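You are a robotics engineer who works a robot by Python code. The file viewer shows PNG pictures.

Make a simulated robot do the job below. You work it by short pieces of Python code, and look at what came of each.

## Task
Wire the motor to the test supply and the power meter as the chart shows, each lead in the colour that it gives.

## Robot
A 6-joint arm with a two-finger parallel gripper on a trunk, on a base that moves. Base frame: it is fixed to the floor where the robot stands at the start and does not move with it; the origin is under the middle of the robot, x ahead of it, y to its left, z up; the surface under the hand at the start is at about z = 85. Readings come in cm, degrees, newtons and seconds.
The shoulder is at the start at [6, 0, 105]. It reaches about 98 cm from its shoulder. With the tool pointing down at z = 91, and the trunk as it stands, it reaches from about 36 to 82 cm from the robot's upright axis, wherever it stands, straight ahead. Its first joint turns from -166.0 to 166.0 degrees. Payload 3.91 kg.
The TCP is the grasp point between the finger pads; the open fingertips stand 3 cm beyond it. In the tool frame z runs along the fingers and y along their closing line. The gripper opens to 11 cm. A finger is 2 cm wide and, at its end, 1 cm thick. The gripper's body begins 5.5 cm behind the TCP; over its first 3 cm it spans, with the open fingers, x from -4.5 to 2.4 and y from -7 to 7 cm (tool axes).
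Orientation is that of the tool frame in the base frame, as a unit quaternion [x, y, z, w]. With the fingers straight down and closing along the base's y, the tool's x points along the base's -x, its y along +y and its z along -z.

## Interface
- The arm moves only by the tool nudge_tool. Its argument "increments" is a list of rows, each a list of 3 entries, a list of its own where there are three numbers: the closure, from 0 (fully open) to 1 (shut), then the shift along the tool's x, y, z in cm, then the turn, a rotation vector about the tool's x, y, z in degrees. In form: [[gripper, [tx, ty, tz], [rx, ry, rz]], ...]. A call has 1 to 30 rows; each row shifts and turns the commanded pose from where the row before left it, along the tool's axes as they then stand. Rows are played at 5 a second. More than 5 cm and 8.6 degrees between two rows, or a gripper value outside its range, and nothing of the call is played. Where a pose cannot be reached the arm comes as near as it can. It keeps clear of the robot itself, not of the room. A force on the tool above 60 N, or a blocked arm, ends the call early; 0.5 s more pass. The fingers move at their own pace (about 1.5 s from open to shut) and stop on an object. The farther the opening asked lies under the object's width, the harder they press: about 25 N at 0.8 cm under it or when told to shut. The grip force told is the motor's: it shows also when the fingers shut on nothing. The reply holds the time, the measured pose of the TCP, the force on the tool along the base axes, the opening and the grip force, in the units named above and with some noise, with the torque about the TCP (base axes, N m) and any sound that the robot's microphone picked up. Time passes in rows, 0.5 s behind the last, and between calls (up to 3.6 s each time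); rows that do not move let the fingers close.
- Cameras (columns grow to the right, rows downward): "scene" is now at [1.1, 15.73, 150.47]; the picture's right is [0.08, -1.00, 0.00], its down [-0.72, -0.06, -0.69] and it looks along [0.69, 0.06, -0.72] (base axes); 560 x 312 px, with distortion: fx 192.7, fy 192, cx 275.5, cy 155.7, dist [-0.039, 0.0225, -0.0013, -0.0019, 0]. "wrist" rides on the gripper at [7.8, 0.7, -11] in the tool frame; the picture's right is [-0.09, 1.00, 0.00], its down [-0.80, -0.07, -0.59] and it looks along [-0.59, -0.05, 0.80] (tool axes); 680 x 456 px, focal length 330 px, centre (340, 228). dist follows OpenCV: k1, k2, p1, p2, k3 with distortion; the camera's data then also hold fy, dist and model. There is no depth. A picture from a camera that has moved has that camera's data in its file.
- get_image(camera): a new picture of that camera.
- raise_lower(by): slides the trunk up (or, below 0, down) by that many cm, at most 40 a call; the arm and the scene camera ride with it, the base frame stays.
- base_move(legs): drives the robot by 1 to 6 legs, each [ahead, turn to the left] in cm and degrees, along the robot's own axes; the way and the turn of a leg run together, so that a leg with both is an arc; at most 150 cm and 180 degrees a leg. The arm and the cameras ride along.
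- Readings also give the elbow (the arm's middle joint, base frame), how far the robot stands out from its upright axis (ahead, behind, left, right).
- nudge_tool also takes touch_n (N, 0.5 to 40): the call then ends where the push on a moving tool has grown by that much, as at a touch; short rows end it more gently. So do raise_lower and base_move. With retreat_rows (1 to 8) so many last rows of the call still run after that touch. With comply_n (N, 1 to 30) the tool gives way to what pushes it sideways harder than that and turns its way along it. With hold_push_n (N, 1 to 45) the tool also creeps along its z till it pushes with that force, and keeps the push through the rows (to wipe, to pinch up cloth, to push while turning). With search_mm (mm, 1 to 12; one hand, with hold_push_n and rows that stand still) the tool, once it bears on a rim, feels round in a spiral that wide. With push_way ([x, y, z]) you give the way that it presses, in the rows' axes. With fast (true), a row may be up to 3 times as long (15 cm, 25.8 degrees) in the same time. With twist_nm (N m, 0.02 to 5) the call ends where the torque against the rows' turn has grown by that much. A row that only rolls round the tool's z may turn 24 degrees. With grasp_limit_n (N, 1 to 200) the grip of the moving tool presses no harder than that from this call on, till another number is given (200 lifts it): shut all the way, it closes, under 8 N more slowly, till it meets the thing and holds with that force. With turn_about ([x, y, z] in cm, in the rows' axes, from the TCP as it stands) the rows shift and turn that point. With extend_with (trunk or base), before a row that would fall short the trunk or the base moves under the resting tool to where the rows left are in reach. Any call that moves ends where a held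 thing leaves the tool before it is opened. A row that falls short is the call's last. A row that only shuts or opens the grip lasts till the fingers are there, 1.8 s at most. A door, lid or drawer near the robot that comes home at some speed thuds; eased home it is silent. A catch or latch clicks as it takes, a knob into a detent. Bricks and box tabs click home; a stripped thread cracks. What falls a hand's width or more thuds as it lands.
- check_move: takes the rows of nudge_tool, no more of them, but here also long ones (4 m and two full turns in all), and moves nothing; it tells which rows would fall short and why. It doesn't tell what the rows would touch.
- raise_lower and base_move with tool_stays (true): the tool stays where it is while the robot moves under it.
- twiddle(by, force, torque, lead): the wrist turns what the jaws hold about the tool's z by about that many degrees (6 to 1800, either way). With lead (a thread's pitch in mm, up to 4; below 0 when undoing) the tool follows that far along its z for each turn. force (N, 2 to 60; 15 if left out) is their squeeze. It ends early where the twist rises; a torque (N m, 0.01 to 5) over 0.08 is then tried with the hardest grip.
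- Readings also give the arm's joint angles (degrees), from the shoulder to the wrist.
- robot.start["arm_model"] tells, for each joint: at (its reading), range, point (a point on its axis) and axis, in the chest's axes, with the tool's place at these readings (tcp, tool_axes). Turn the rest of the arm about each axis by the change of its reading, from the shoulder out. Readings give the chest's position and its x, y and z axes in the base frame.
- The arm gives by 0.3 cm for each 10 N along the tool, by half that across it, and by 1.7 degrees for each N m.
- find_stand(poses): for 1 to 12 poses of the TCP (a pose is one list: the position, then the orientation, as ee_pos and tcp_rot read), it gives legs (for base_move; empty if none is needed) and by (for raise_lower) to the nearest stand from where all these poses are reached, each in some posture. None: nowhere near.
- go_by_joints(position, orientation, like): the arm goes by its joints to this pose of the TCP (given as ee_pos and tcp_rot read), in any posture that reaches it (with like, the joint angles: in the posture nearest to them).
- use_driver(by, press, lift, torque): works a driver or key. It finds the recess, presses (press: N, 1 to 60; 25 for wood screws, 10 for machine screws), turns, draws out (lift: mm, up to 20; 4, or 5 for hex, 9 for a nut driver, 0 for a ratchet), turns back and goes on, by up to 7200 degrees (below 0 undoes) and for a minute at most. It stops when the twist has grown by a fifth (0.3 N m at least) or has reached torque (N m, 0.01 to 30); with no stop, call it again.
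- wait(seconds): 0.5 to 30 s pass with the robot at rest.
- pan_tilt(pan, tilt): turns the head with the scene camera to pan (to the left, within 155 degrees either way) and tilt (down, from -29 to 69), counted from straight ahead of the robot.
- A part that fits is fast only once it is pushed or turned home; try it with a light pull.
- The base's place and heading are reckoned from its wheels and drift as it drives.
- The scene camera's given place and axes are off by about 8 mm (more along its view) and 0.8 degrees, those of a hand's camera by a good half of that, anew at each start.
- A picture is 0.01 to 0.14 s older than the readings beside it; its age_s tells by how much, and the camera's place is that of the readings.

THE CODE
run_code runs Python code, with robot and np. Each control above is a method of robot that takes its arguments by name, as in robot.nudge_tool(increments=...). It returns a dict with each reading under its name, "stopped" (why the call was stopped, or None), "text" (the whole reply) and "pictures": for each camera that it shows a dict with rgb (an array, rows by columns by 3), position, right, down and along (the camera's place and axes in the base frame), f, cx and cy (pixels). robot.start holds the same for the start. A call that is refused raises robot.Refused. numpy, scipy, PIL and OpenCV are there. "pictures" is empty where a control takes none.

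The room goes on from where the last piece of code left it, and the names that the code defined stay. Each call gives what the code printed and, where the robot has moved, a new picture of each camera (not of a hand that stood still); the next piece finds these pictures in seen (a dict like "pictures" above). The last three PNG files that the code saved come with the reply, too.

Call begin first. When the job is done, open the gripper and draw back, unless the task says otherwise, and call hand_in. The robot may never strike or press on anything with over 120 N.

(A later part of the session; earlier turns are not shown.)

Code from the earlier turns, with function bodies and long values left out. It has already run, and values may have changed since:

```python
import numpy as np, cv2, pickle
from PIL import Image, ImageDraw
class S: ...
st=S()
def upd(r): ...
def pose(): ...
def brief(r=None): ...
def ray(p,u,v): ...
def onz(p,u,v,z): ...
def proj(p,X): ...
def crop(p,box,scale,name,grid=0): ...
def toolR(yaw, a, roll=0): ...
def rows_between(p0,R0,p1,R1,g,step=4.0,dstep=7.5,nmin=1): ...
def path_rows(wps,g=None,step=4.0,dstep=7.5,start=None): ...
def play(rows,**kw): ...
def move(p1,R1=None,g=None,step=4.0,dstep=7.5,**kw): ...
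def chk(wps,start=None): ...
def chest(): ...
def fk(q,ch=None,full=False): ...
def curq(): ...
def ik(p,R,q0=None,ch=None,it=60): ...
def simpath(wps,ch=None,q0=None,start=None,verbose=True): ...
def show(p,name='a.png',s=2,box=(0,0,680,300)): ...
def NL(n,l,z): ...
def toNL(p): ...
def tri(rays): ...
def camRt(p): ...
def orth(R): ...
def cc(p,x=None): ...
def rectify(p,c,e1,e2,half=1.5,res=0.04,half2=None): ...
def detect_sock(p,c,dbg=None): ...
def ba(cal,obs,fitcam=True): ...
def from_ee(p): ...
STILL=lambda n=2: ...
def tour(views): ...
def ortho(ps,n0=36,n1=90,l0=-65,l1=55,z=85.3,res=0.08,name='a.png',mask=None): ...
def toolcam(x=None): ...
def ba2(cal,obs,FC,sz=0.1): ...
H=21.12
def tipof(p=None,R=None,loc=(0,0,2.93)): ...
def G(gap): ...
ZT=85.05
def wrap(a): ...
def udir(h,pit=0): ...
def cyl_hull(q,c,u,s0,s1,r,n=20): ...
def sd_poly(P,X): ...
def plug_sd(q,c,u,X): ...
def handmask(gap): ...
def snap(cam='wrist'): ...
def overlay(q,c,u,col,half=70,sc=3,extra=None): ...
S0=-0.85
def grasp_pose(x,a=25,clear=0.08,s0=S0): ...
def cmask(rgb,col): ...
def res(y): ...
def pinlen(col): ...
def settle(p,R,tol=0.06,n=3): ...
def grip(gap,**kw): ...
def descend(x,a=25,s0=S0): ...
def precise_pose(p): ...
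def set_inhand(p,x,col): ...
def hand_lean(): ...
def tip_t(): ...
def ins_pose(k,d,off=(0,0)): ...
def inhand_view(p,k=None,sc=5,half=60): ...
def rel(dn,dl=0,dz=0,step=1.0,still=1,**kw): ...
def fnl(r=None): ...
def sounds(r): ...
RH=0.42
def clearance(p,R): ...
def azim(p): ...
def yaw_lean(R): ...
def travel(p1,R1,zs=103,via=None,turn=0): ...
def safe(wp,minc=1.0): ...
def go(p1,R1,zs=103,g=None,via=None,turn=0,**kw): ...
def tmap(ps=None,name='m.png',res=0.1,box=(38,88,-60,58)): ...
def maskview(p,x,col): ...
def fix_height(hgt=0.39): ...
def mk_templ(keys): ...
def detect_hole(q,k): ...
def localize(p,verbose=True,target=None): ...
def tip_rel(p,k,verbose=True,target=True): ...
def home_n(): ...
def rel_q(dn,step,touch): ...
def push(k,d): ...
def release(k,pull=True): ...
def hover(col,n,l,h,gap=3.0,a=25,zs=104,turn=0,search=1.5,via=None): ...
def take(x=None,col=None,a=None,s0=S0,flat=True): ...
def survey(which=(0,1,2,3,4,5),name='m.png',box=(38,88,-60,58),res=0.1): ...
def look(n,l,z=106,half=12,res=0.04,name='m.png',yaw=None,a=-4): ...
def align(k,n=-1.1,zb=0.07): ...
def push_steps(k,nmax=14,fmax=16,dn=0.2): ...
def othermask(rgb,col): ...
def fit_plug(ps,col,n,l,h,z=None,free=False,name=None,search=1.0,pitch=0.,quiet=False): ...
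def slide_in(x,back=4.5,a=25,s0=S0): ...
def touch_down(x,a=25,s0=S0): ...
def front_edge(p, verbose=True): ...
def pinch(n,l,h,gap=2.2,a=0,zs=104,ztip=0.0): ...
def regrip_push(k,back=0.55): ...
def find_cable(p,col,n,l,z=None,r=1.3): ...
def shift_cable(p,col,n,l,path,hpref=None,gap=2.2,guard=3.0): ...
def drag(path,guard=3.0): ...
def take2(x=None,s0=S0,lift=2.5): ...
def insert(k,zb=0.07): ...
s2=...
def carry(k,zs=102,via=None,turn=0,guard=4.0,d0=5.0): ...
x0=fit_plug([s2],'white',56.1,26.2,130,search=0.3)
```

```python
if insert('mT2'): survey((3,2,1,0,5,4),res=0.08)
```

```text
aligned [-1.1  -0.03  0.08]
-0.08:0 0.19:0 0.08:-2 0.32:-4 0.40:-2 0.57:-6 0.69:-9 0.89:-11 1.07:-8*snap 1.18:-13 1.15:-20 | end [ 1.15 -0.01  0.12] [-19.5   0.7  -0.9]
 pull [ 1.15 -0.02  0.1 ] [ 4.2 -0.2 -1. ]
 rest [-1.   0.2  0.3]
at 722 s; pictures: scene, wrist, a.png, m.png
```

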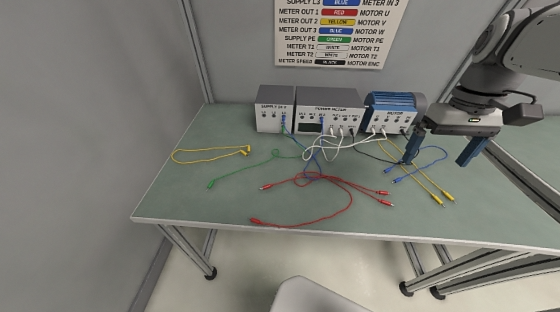

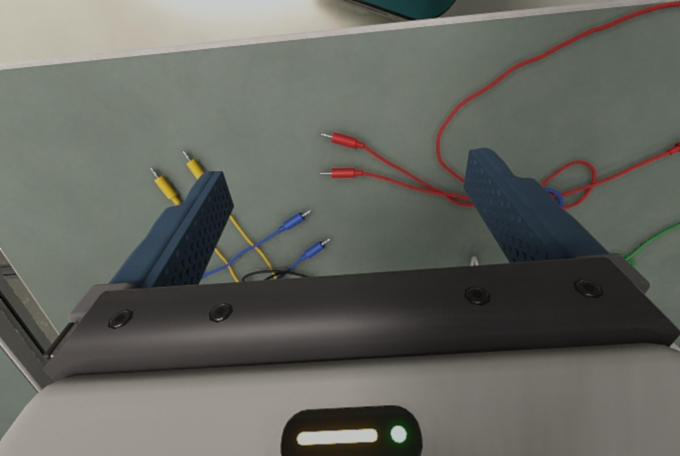

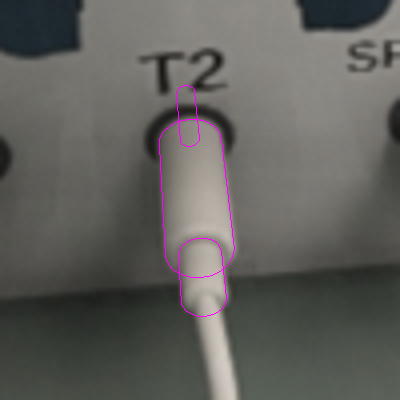

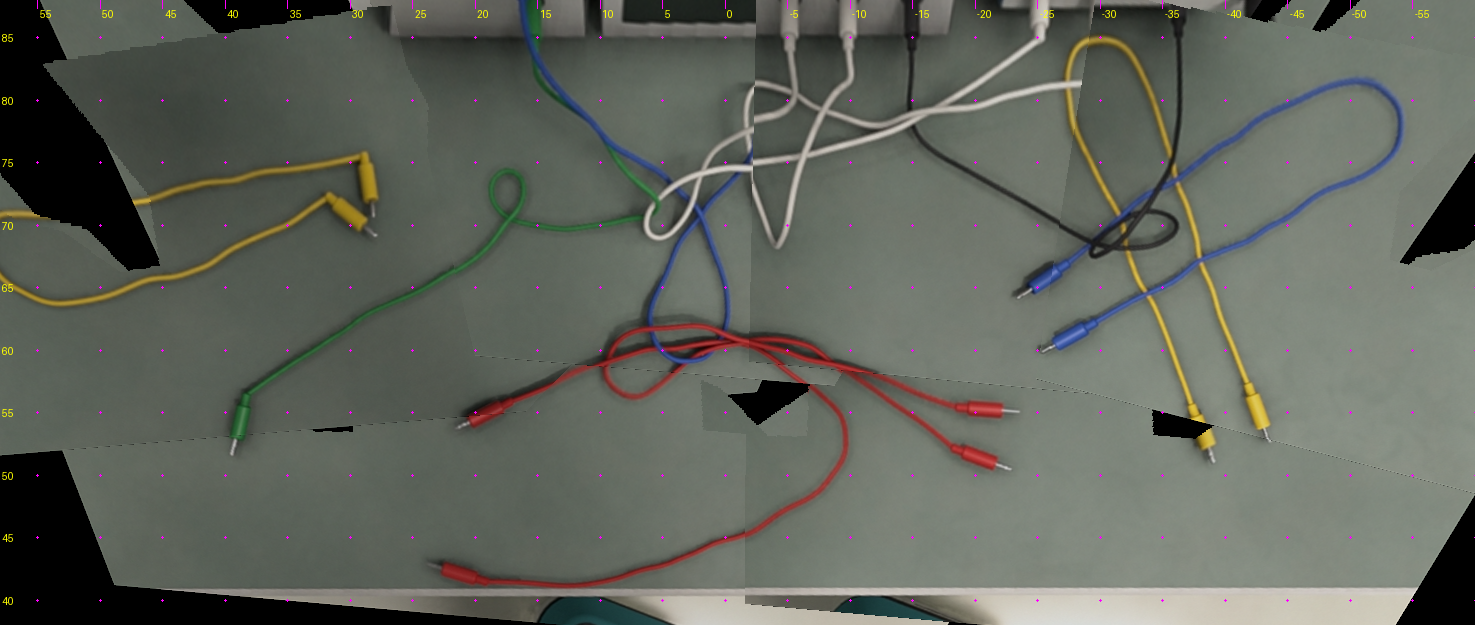

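```python
upd(robot.pan_tilt(pan=12,tilt=45))
x=hover('green',54.4,38.8,172,gap=3.0,search=0.8); Image.open('a.png').save('b.png')
if take2(s0=-0.95):
    wp=[(NL(52,30,98),toolR(H+160,25)),(NL(52,20,102),toolR(H+120,25)),(NL(54,6,102),toolR(H+75,25)),(NL(58,-8,102),toolR(H+30,25)),(NL(64,-20,102),toolR(H,25))]
    r=play(path_rows(safe(wp),step=2),touch_n=3.0); print(fnl())
    if not r['stopped']: carry('MPE',zs=101,guard=3.0,d0=3)
```

```text
clear at grasp 7.1
plug n,l,z,h,pitch [ 53.93  38.69  85.47 166.58   0.  ] rms 0.217
plug n,l,z,h,pitch [ 54.02  38.66  85.47 166.93   0.  ] rms 0.228
plug n,l,z,h,pitch [ 53.92  38.69  85.36 166.82   4.76] rms 0.236
touch corner z 85.11 err tool [-0.03  0.13 -0.05] F [-0.2, 0.1, 1.1]
gap 1.04 gf 25.6 [-0.   0.2 -0.1]
in hand c [0.073 0.    2.956] lean 25.0
c -> [0.113 0.    2.881]
front edge shift -0.10
finger lead over handle front -0.24
[ 0.1 -0.1 -0.2]
carry F [ 0.3 -1.  -0.4] gap 1.04 {}
4 marks T rms 0.07 tip-socket [-1.58  0.03 -0.05] yaw -0.0 pitch 0.1
F [0.5 0.7 0.1]
at 775 s; pictures: scene, wrist, b.png, t.png, a.png
```

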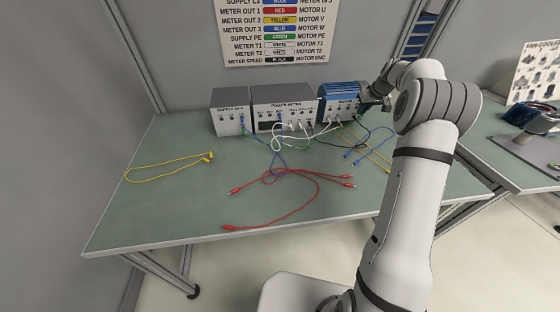

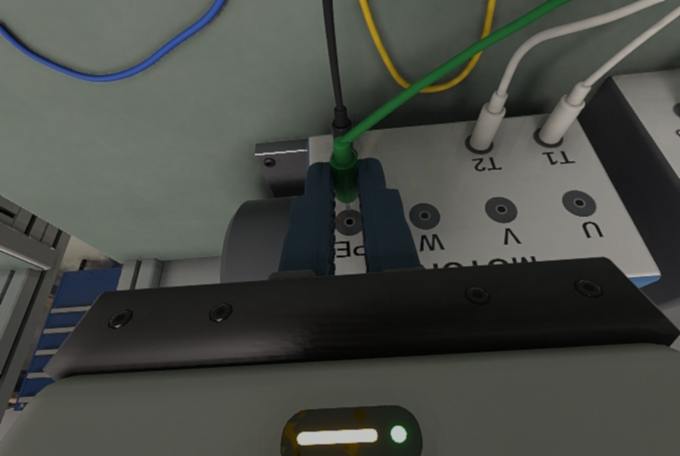

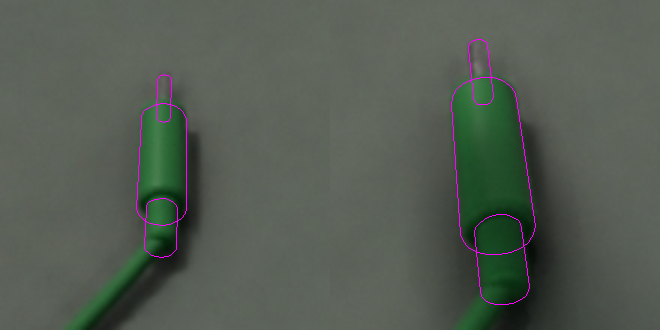

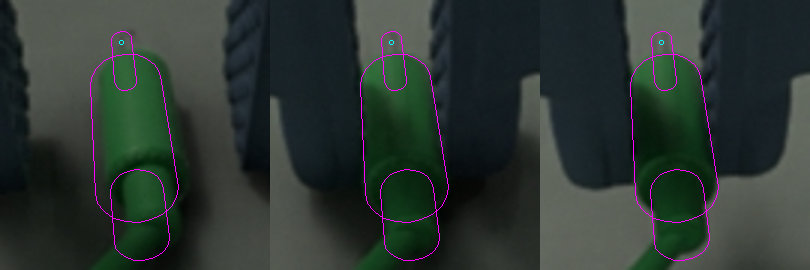

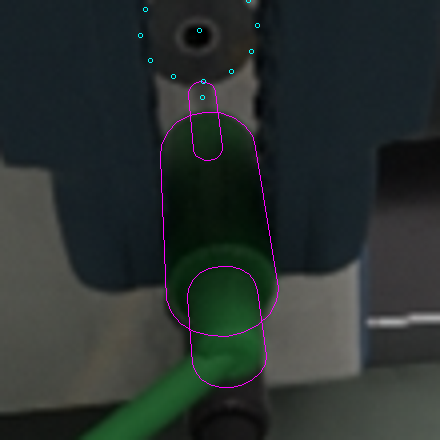

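```python
if insert('MPE'):
    s1=look(64,-38,z=107,name=None,a=2); s2=look(64,-14,z=108,name=None,a=2); s3=look(50,-28,z=107,name=None,a=-4)
    ortho([s1,s2,s3],42,88,-60,4,z=ZT+RH,res=0.05,name='m.png')
```

```text
aligned [-1.15 -0.02 -0.01]
-0.36:-4 -0.05:-4 0.23:-2 0.24:-4 0.38:-7 0.46:-10 0.73:-8*snap 0.89:-8 0.89:-13 0.89:-19 | end [0.89 0.01 0.14] [-19.2   2.3   0.9]
 pull [0.88 0.01 0.14] [ 2.3 -0.7  0.8]
 rest [-2.8  0.9  1.7]
at 796 s; pictures: scene, wrist, a.png, m.png
```

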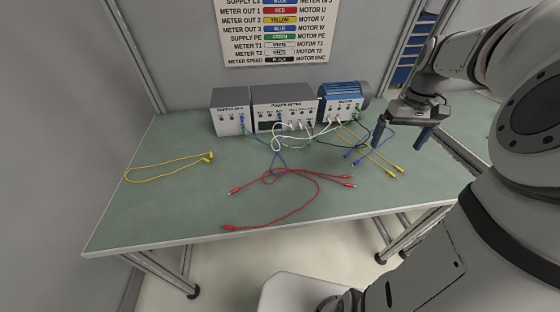

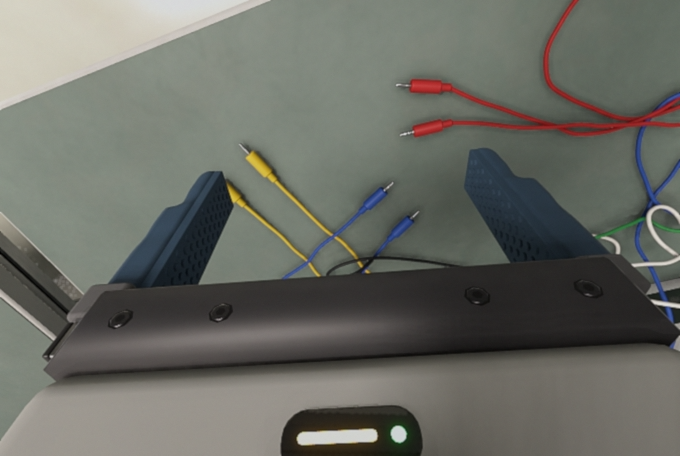

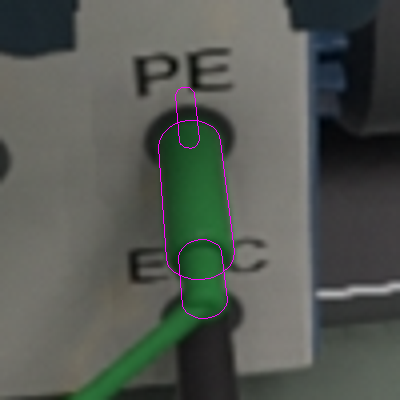

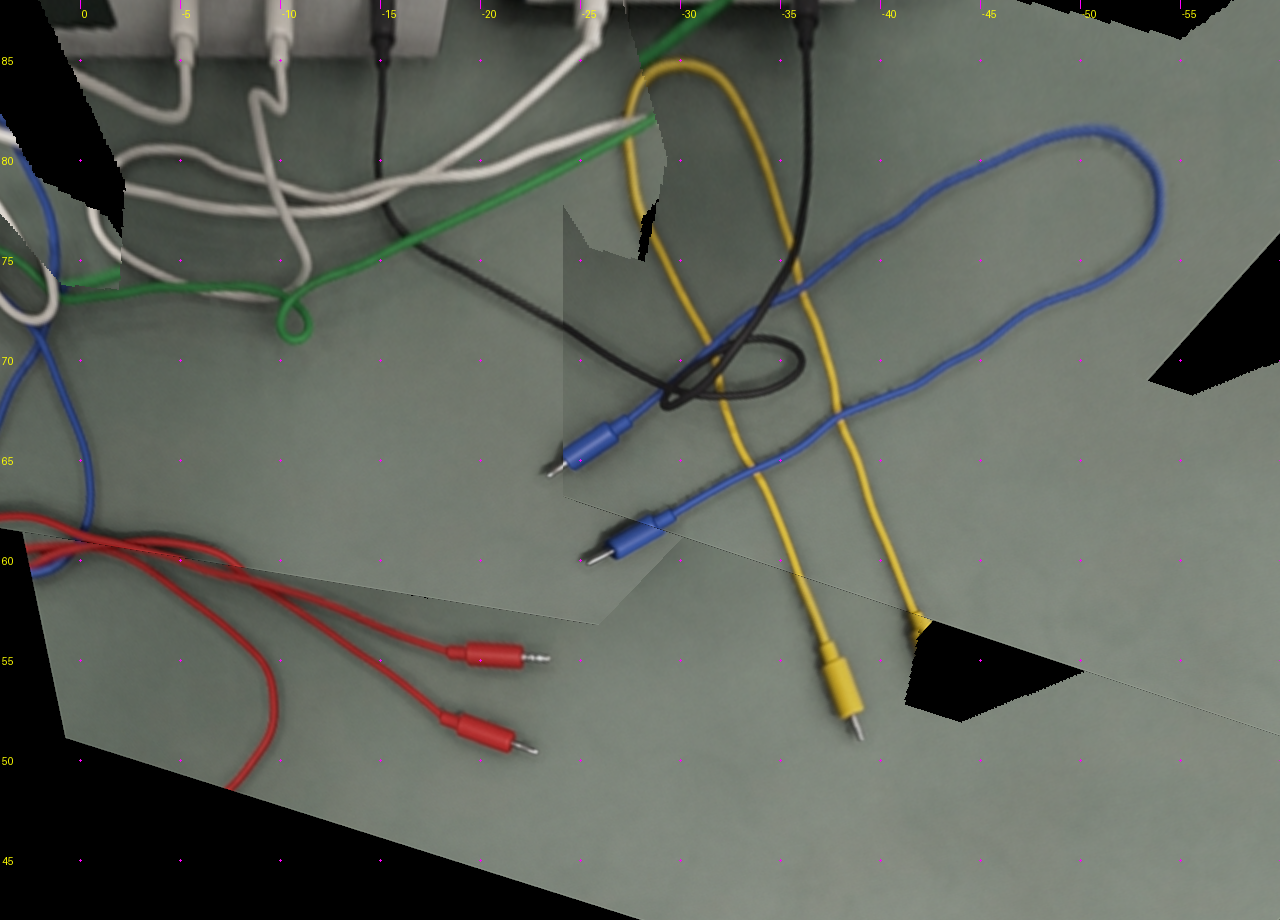

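```python
def inhand_sheet():
    ims=[Image.open(n) for n in('b.png','t.png')]; W_=max(i.width for i in ims); o=Image.new('RGB',(W_,sum(i.height for i in ims))); y=0
    for i in ims: o.paste(i,(0,y)); y+=i.height
    o.save('t.png'); import os; os.remove('b.png')
def pick(col,n,l,h,gap=3.0,s0=-0.95,search=0.8,**kw):
    hover(col,n,l,h,gap=gap,search=search,**kw); Image.open('a.png').save('b.png')
    if np.hypot(st.x[0]-n,st.x[1]-l)>1.2 or abs(wrap(st.x[3]-h))>15: print('fit differs from my guess'); return False
    ok=take2(s0=s0); inhand_sheet(); return ok
if pick('blue',61.2,-27.8,118): carry('W',zs=103,via=[NL(66,-34,103)],guard=3.0,d0=2.0)
```

```text
clear at grasp 7.1
plug n,l,z,h,pitch [ 60.89 -27.52  85.47 119.97  -0.  ] rms 0.055
plug n,l,z,h,pitch [ 60.93 -27.4   85.47 119.85  -0.  ] rms 0.050
plug n,l,z,h,pitch [ 60.88 -27.34  85.35 119.93   0.72] rms 0.108
touch corner z 85.05 err tool [ 0.14  0.19 -0.07] F [1.6, 0.6, 1.7]
gap 1.05 gf 25.3 [ 0.1 -0.3  0.2]
in hand c [-0.185  0.     3.17 ] lean 25.0
c -> [-0.076  0.     2.968]
front edge shift -0.02
finger lead over handle front -0.53
carry F [0.4 0.2 0.4] gap 1.06 {}
3 marks T rms 0.06 tip-socket [-1.58  0.13  0.22] yaw -0.4 pitch 0.1
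F [0.2 0.1 0.1]
at 825 s; pictures: scene, wrist, t.png, a.png
```

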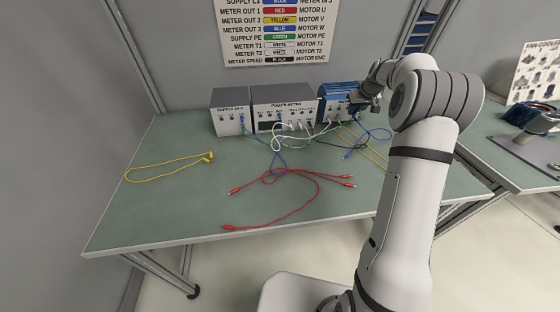

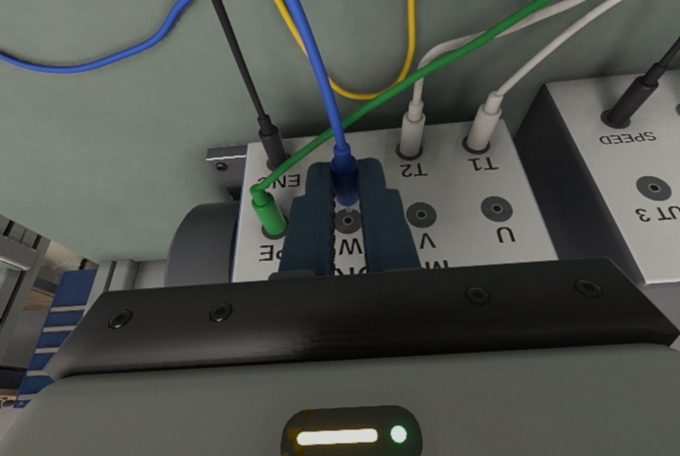

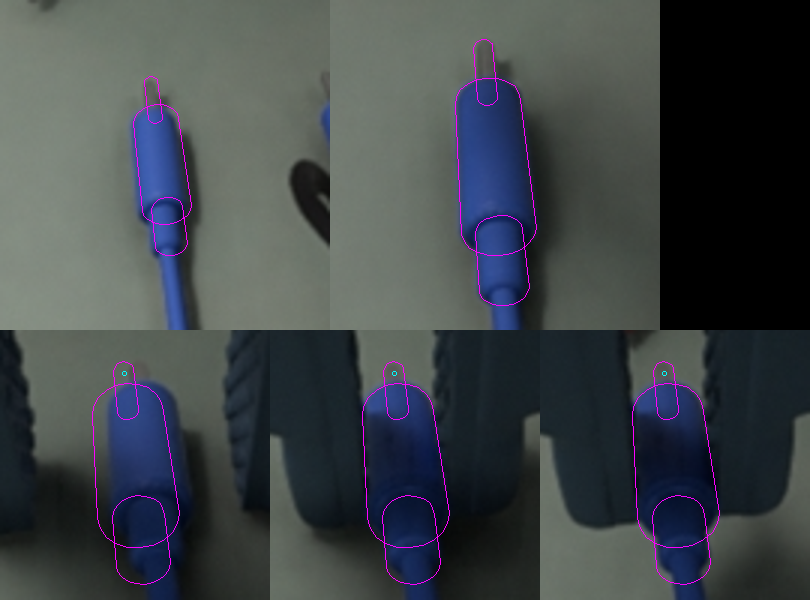

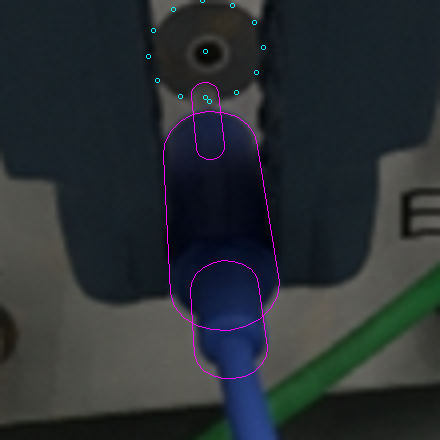

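```python
if insert('W'):
    s1=look(60,-34,z=108,half=17,res=0.05,a=2)
```

```text
aligned [-0.98  0.    0.03]
-0.20:0 -0.11:-1 0.04:-3 0.30:-2 0.43:-4 0.50:-7 0.61:-10 0.74:-10 0.98:-9*snap 1.01:-14 1.02:-20 | end [ 1.02 -0.01  0.1 ] [-19.9   2.3  -3.7]
 pull [1.05 0.01 0.08] [ 4.  -1.1  0.1]
 rest [-1.4 -2.3  0.1]
at 844 s; pictures: scene, wrist, a.png, m.png
```

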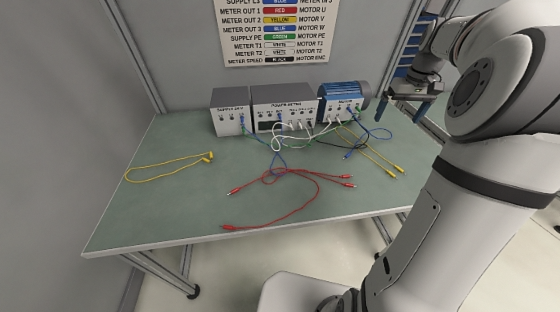

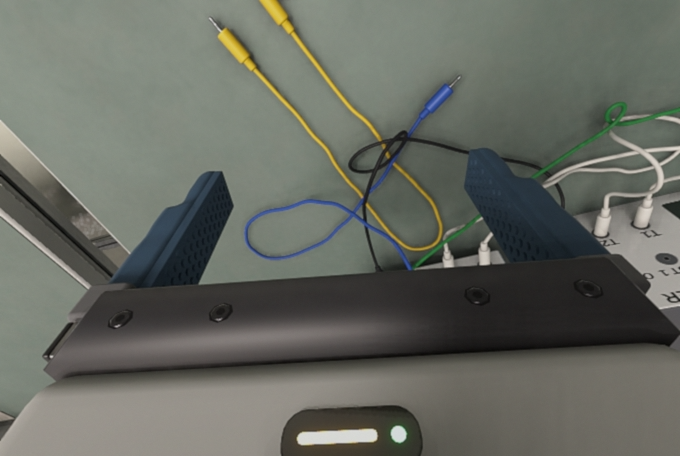

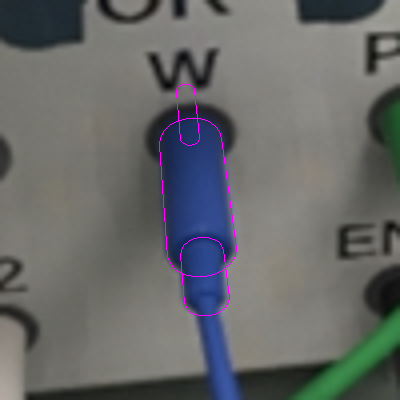

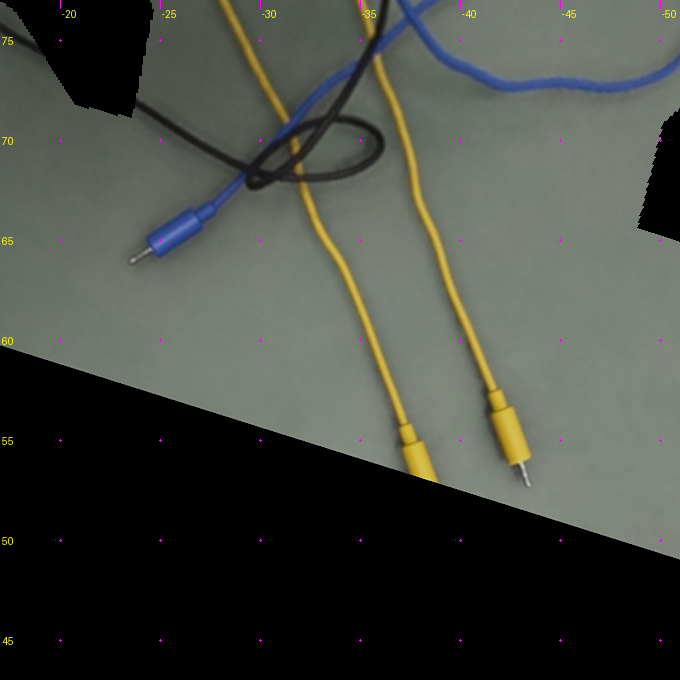

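```python
if pick('blue',65.4,-25.7,124):
    wp=[(NL(61,-17,92),toolR(H+110,25)),(NL(61,-12,96),toolR(H+70,25)),(NL(65,-12,101),toolR(H+30,25))]
    r=play(path_rows(safe(wp),step=2),touch_n=3.0); print(fnl())
    if not r['stopped']: carry('OUT3',zs=102,guard=3.0,d0=2.5)
```

```text
clear at grasp 7.1
plug n,l,z,h,pitch [ 65.1  -25.5   85.47 125.37   0.  ] rms 0.083
plug n,l,z,h,pitch [ 65.05 -25.58  85.47 125.33  -0.  ] rms 0.082
plug n,l,z,h,pitch [ 65.08 -25.58  85.5  125.27  -0.51] rms 0.118
touch corner z 85.05 err tool [-0.01  0.07  0.  ] F [0.5, 0.4, 1.7]
gap 1.08 gf 25.1 [-0.2  0.3  0.2]
in hand c [-0.152  0.     3.158] lean 25.2
c -> [-0.043  0.     2.957]
front edge shift -0.12
finger lead over handle front -0.40
[-1.   0.3  0.1]
carry F [0.1 0.9 0.2] gap 1.07 {}
4 marks T rms 0.04 tip-socket [-1.49 -0.04  0.17] yaw 0.0 pitch -0.0
F [-0.2  0.1 -0.2]
at 875 s; pictures: scene, wrist, t.png, a.png
```

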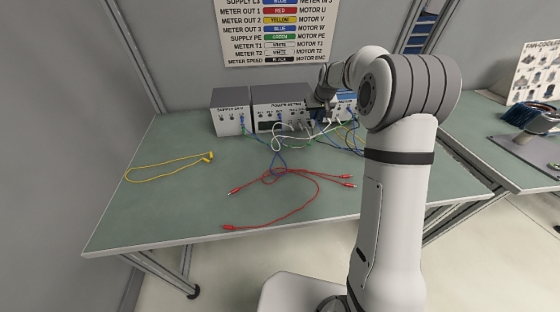

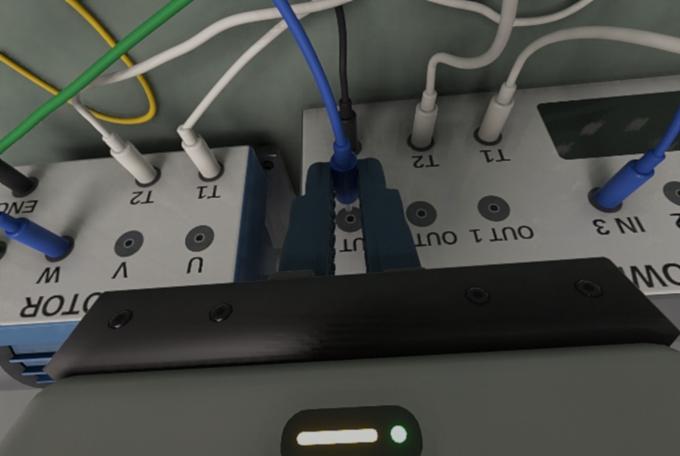

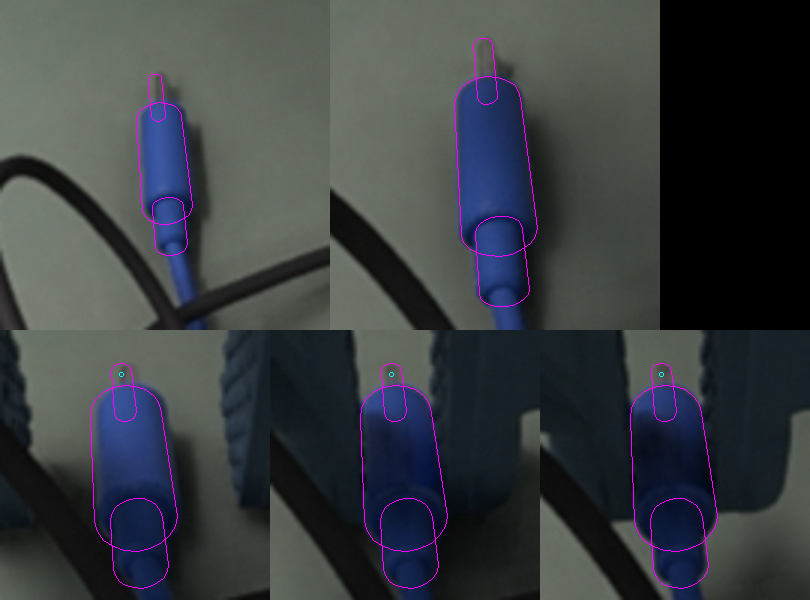

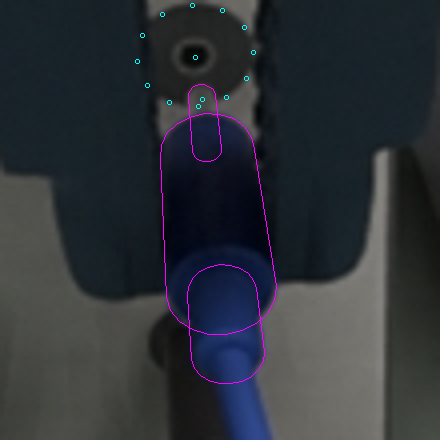

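```python
if insert('OUT3'):
    s1=look(64,-30,z=108,name=None,a=2); s2=look(50,-36,z=107,name=None)
    ortho([s1,s2],44,88,-58,-8,z=ZT+RH,res=0.055,name='m.png')
```

```text
aligned [-1.05 -0.02  0.  ]
-0.24:-0 -0.10:-1 0.03:-2 0.26:-2 0.40:-5 0.48:-6 0.56:-9 0.79:-8 1.02:-8*snap 1.02:-14 | end [1.02 0.01 0.09] [-14.2   0.3  -3.1]
 pull [1.02 0.01 0.1 ] [ 3.8  1.8 -0.6]
 rest [-3.   1.2  0.4]
at 894 s; pictures: scene, wrist, a.png, m.png
```

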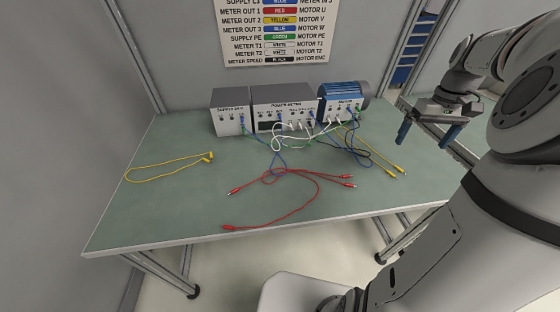

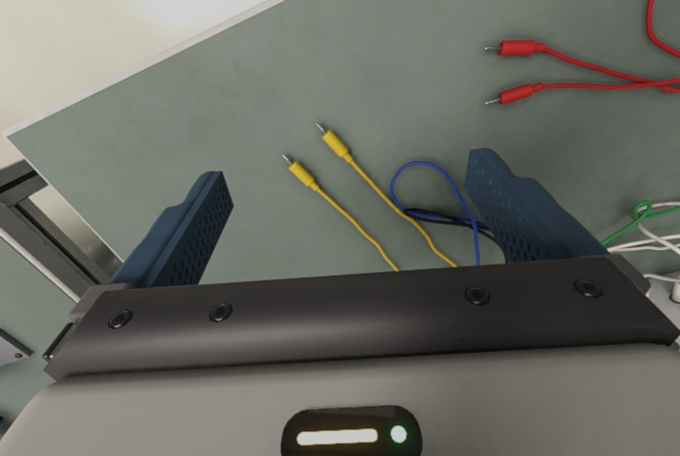

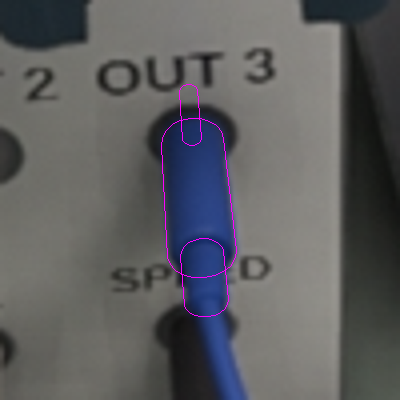

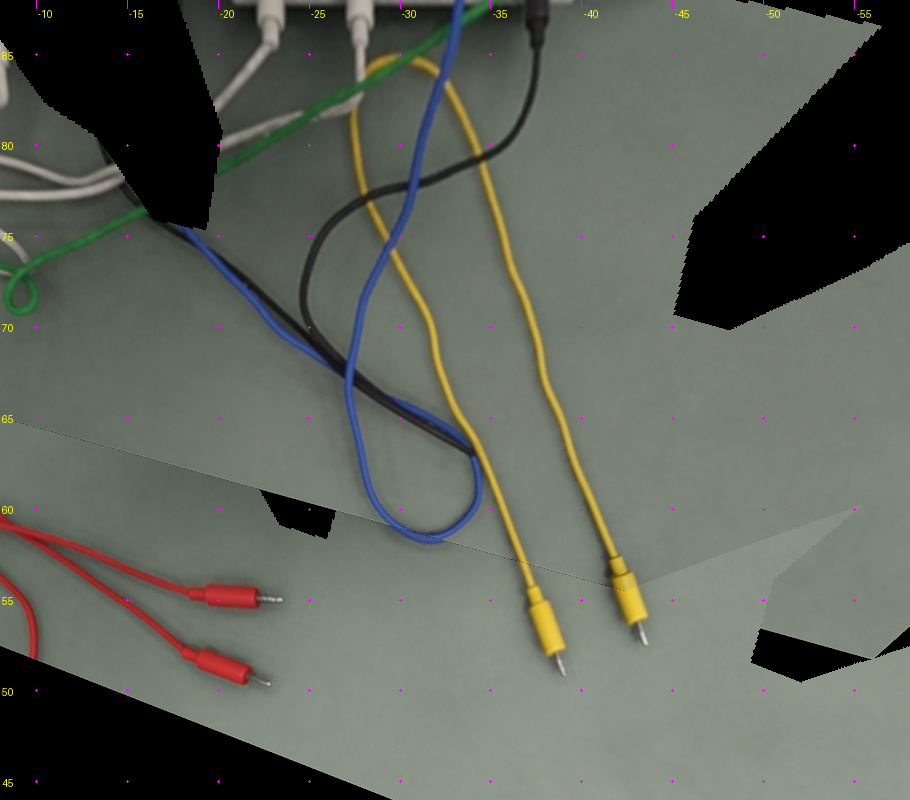

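```python
s1=look(56,0,z=103,name=None,a=0); s2=look(46,14,z=107,name=None,a=-6)
ortho([s1],50,74,-16,16,z=ZT+0.8,res=0.028,name='a.png'); ortho([s2],38,62,4,30,z=ZT+RH,res=0.05,name='m.png')
```

```text
at 900 s; pictures: scene, wrist, a.png, m.png
```

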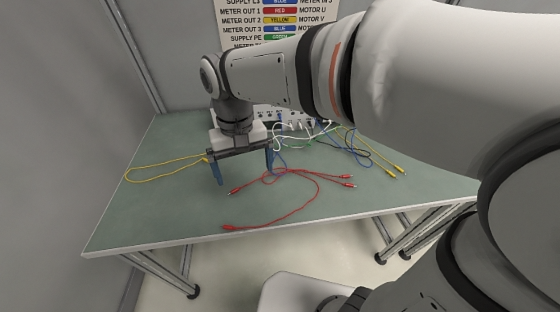

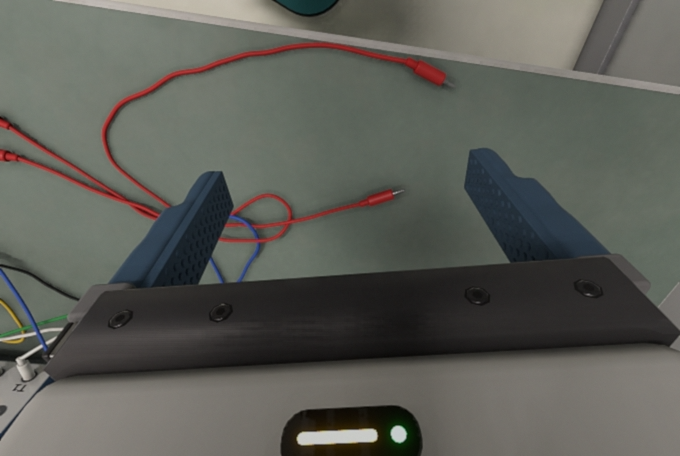

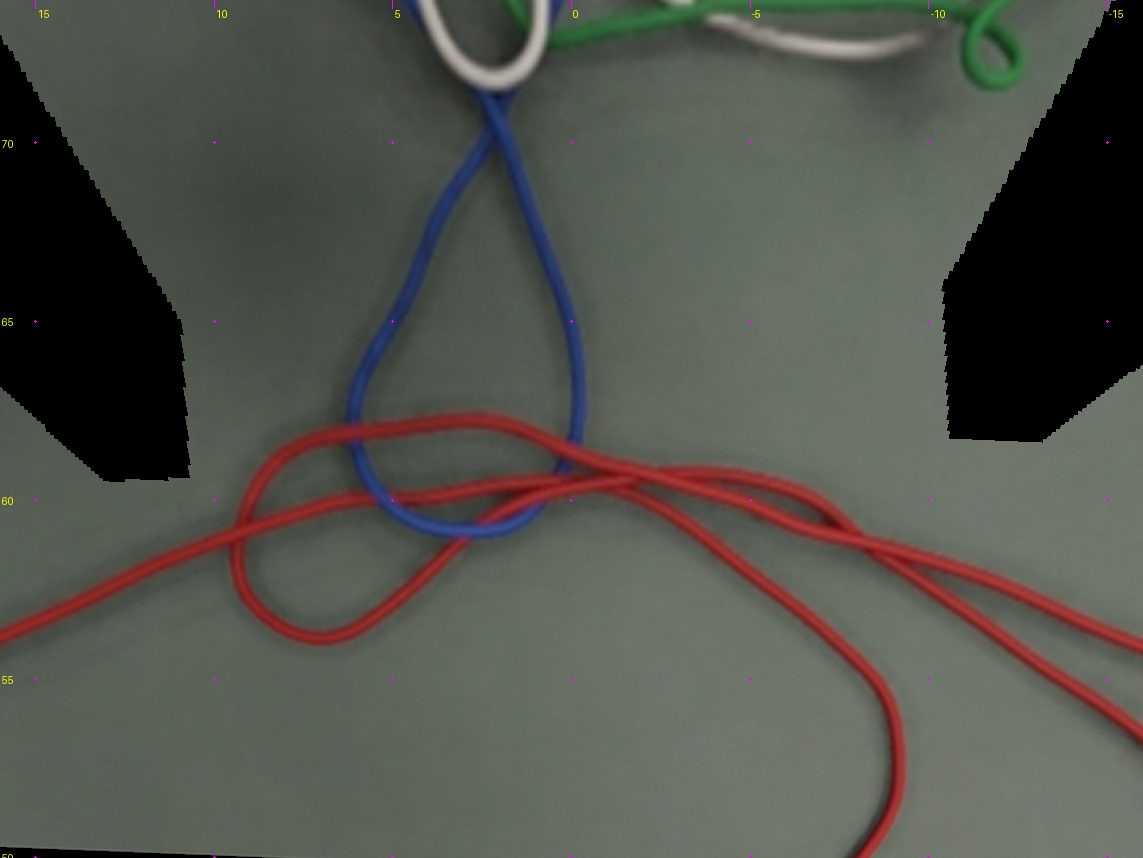

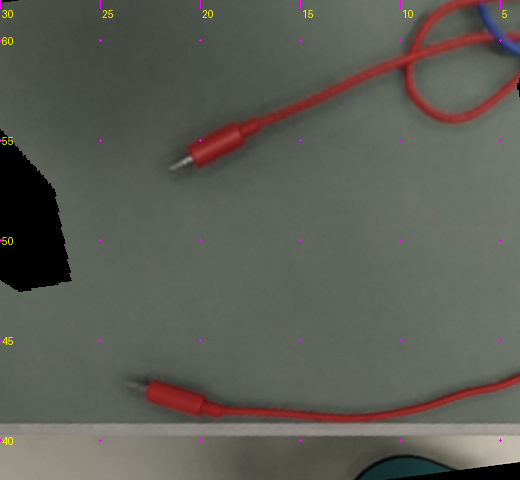

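```python
if pick('red',54.7,19.2,115):
    wp=[(NL(57,24,92),toolR(H+95,25)),(NL(64,24,96),toolR(H+50,25)),(NL(71,24,98.5),toolR(H+10,25))]
    r=play(path_rows(safe(wp),step=2),touch_n=3.0); print(fnl())
    if not r['stopped']: carry('L1',zs=98,guard=3.0,d0=3.5)
```

```text
clear at grasp 7.1
plug n,l,z,h,pitch [ 54.72  19.34  85.47 117.33  -0.  ] rms 0.012
plug n,l,z,h,pitch [ 54.55  19.52  85.47 117.39  -0.  ] rms 0.007
plug n,l,z,h,pitch [ 54.63  19.44  85.44 116.86  -3.94] rms 0.017
touch corner z 85.20 err tool [-0.17 -0.04 -0.09] F [-0.5, 0.2, 0.7]
gap 1.06 gf 25.0 [0.3 0.1 0.3]
in hand c [-0.029  0.     2.997] lean 25.2
c -> [0.005 0.    2.934]
front edge shift -0.28
finger lead over handle front -0.19
[-0.7 -0.1 -1.2]
carry F [ 0.7 -0.3  0.5] gap 1.07 {}
2 marks T rms 0.01 tip-socket [-1.52  0.   -0.15] yaw -0.1 pitch 0.3
F [ 0.  -0.  -0.2]
at 925 s; pictures: scene, wrist, t.png, a.png
```

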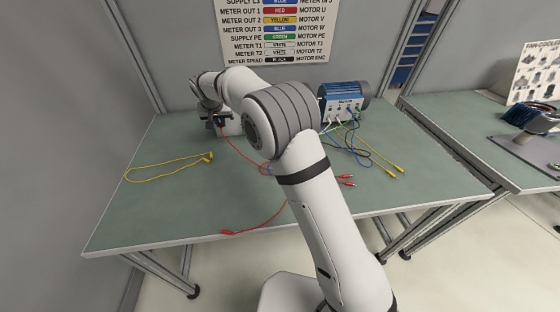

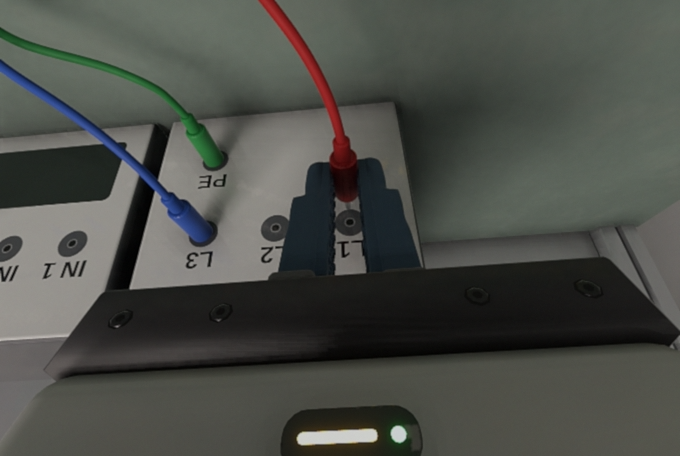

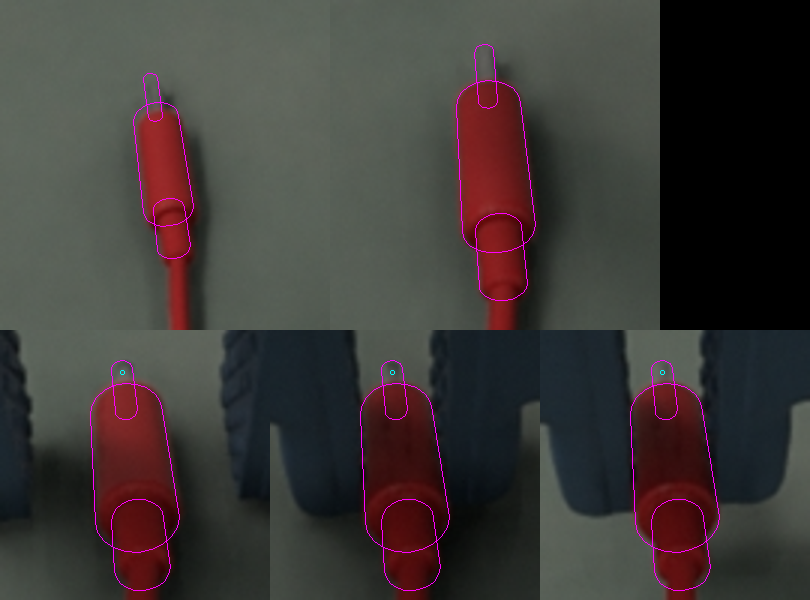

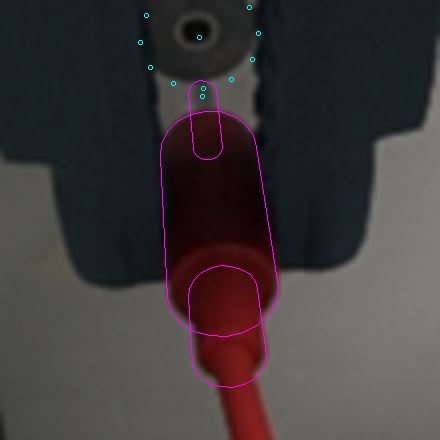

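```python
_cm=cmask
def cmask(rgb,col):
    if col!='yellow': return _cm(rgb,col)
    I=rgb.astype(float)+3; S_=I.sum(2); return np.clip((np.minimum(I[...,0]-I[...,2],1.35*(I[...,1]-I[...,2]))/S_-0.03)/0.33,0,1)
if insert('L1'):
    s1=look(58,4,z=108,name=None,a=0); s2=look(46,14,z=107,name=None,a=-6)
    ortho([s1,s2],36,82,-26,34,z=ZT+RH,res=0.06,name='m.png')
```

```text
aligned [-1.18  0.02 -0.04]
-0.22:-4 -0.09:-4 0.11:-4 0.41:-4 0.49:-7 0.57:-8 0.62:-10 0.83:-8 1.04:-10*snap 1.07:-15 | end [ 1.07 -0.02  0.06] [-14.7  -4.    1.2]
 pull [ 1.03 -0.01  0.08] [2.3 0.  2.5]
 rest [-3.  -1.7  3.1]
at 945 s; pictures: scene, wrist, a.png, m.png
```

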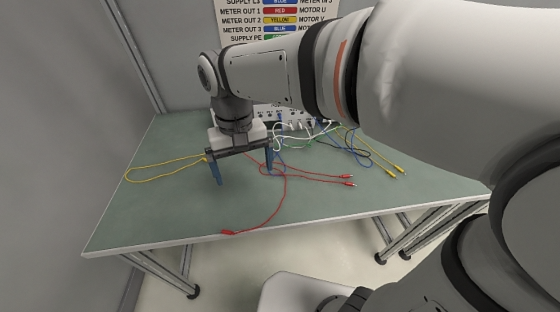

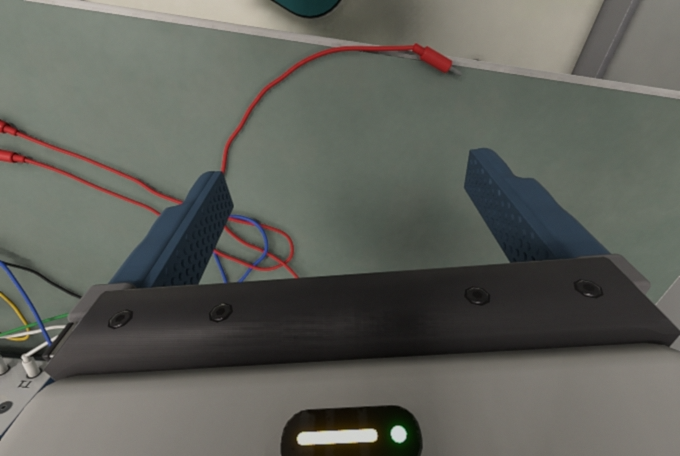

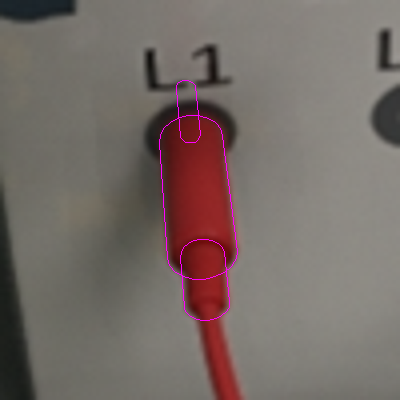

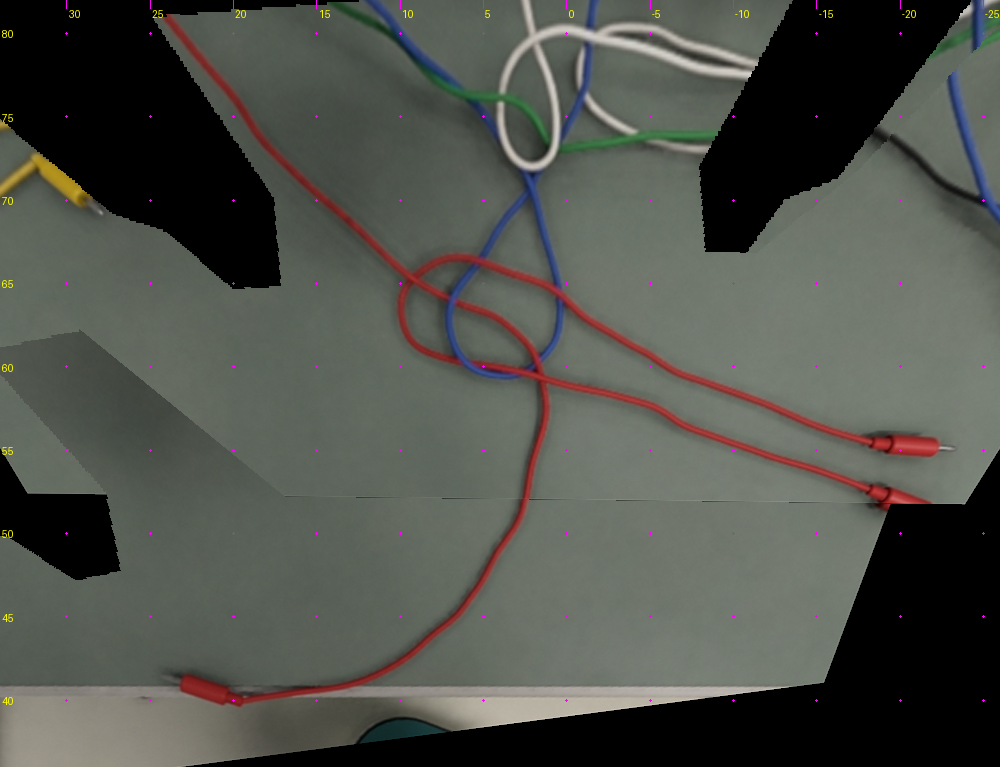

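```python
x0=fit_plug([s2],'red',40.7,21.8,73,search=0.4)
x=hover('red',*x0[[0,1,3]],gap=2.3,search=0.4); fit_plug(st.hp+[s2],'red',*x[[0,1,3]],free=True,search=0.4)
```

```text
plug n,l,z,h,pitch [40.67 21.74 85.47 72.15 -0.  ] rms 0.078
clear at grasp 7.1
plug n,l,z,h,pitch [40.68 21.85 85.47 73.82  0.  ] rms 0.147
plug n,l,z,h,pitch [40.69 21.77 85.47 73.17  0.  ] rms 0.156
plug n,l,z,h,pitch [40.68 21.77 85.49 73.49  2.99] rms 0.158
plug n,l,z,h,pitch [40.66 21.72 85.55 73.28  1.99] rms 0.149
at 949 s; pictures: scene, wrist, a.png
```

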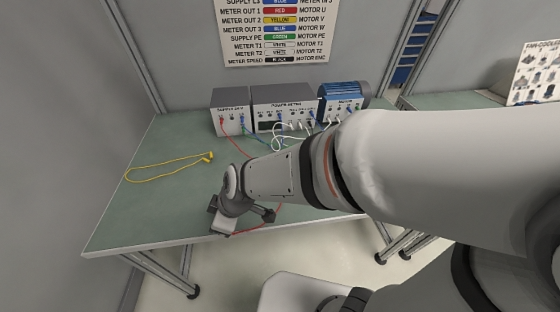

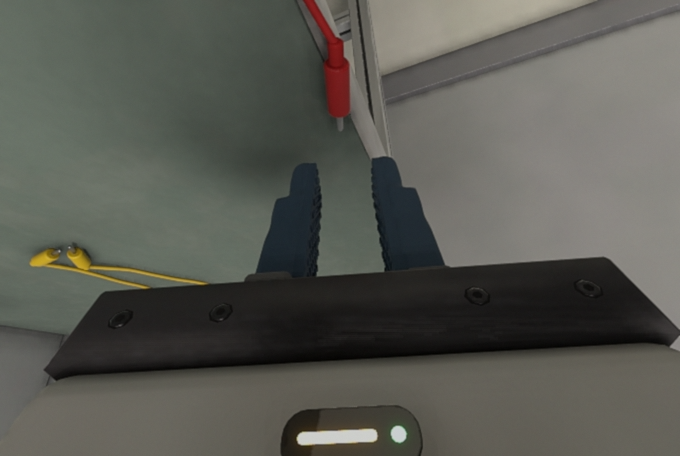

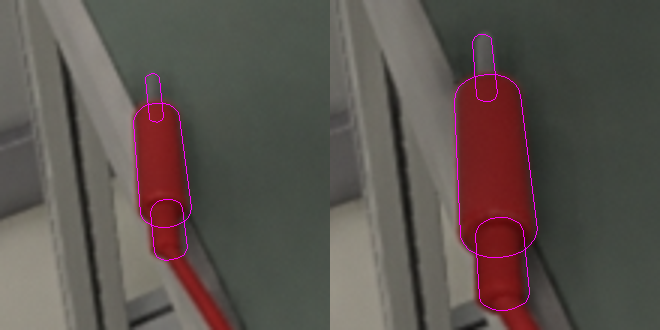

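```python
xx=st.x.copy(); xx[0]+=0.15
Image.open('a.png').save('b.png')
if take2(xx,s0=-0.95):
    inhand_sheet()
    wp=[(NL(45,18,94),toolR(H+65,25)),(NL(53,13,99),toolR(H+40,25)),(NL(64,10,101),toolR(H+10,25))]
    r=play(path_rows(safe(wp),step=2),touch_n=3.0); print(fnl())
    if not r['stopped']: carry('IN1',zs=102,guard=3.0,d0=2.5)
```

```text
touch corner z 85.03 err tool [-0.05 -0.18  0.04] F [-0.5, 0.5, 0.6]
gap 1.05 gf 24.1 [0.  0.1 0.1]
in hand c [0.006 0.    3.045] lean 25.5
c -> [0.082 0.    2.903]
front edge shift 0.02
finger lead over handle front -0.41
[-0.4  0.1 -1.3]
carry F [ 0.7 -0.2  0.6] gap 1.05 {}
4 marks T rms 0.04 tip-socket [-1.6  -0.03 -0.14] yaw 0.1 pitch -0.3
F [0.4 0.7 0.1]
at 977 s; pictures: scene, wrist, t.png, a.png
```

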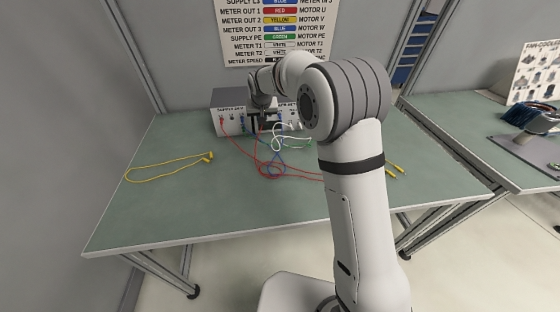

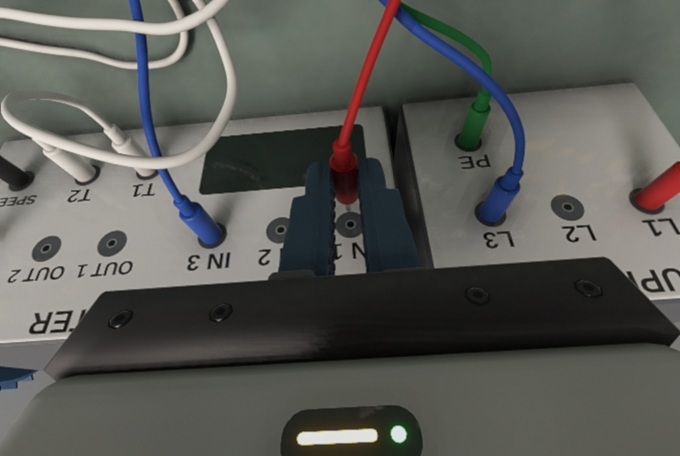

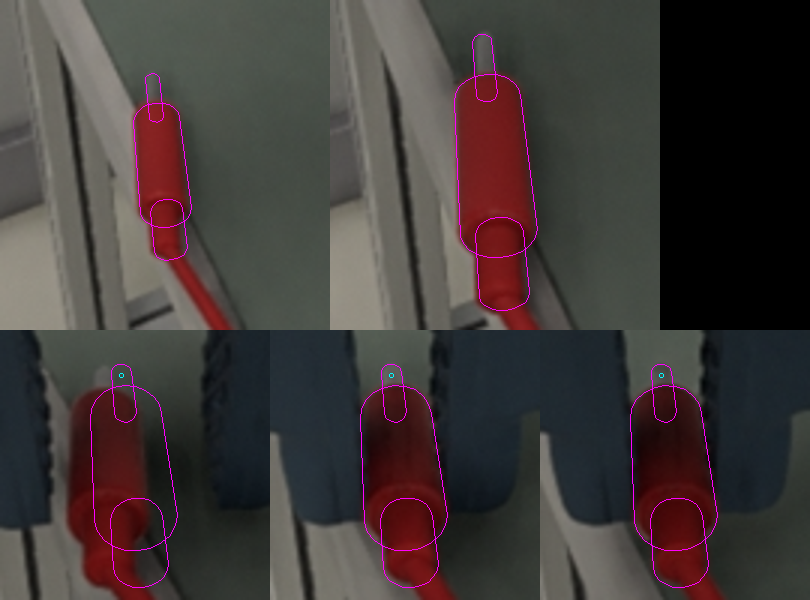

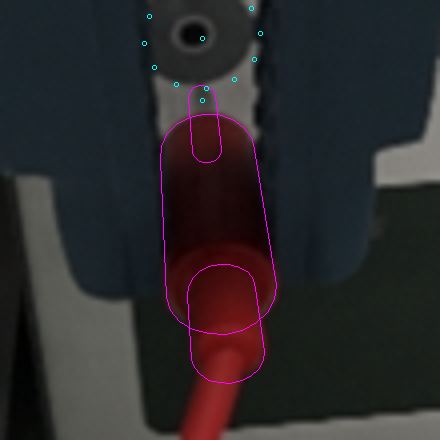

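```python
if insert('IN1'):
    s1=look(66,-4,z=108,name=None,a=4); s2=look(52,-12,z=107,name=None,a=-4)
    ortho([s1,s2],44,88,-32,24,z=ZT+RH,res=0.055,name='m.png')
```

```text
aligned [-1.06 -0.   -0.08]
-0.22:0 -0.05:-2 0.22:-3 0.34:-4 0.41:-6 0.48:-7 0.60:-10 0.89:-8*snap 0.99:-8 0.99:-14 1.00:-20 | end [1.   0.01 0.09] [-20.1  -0.3  -1. ]
 pull [0.99 0.01 0.1 ] [ 2.  -0.5  0.3]
 rest [-2.6  0.   2.8]
at 999 s; pictures: scene, wrist, a.png, m.png
```

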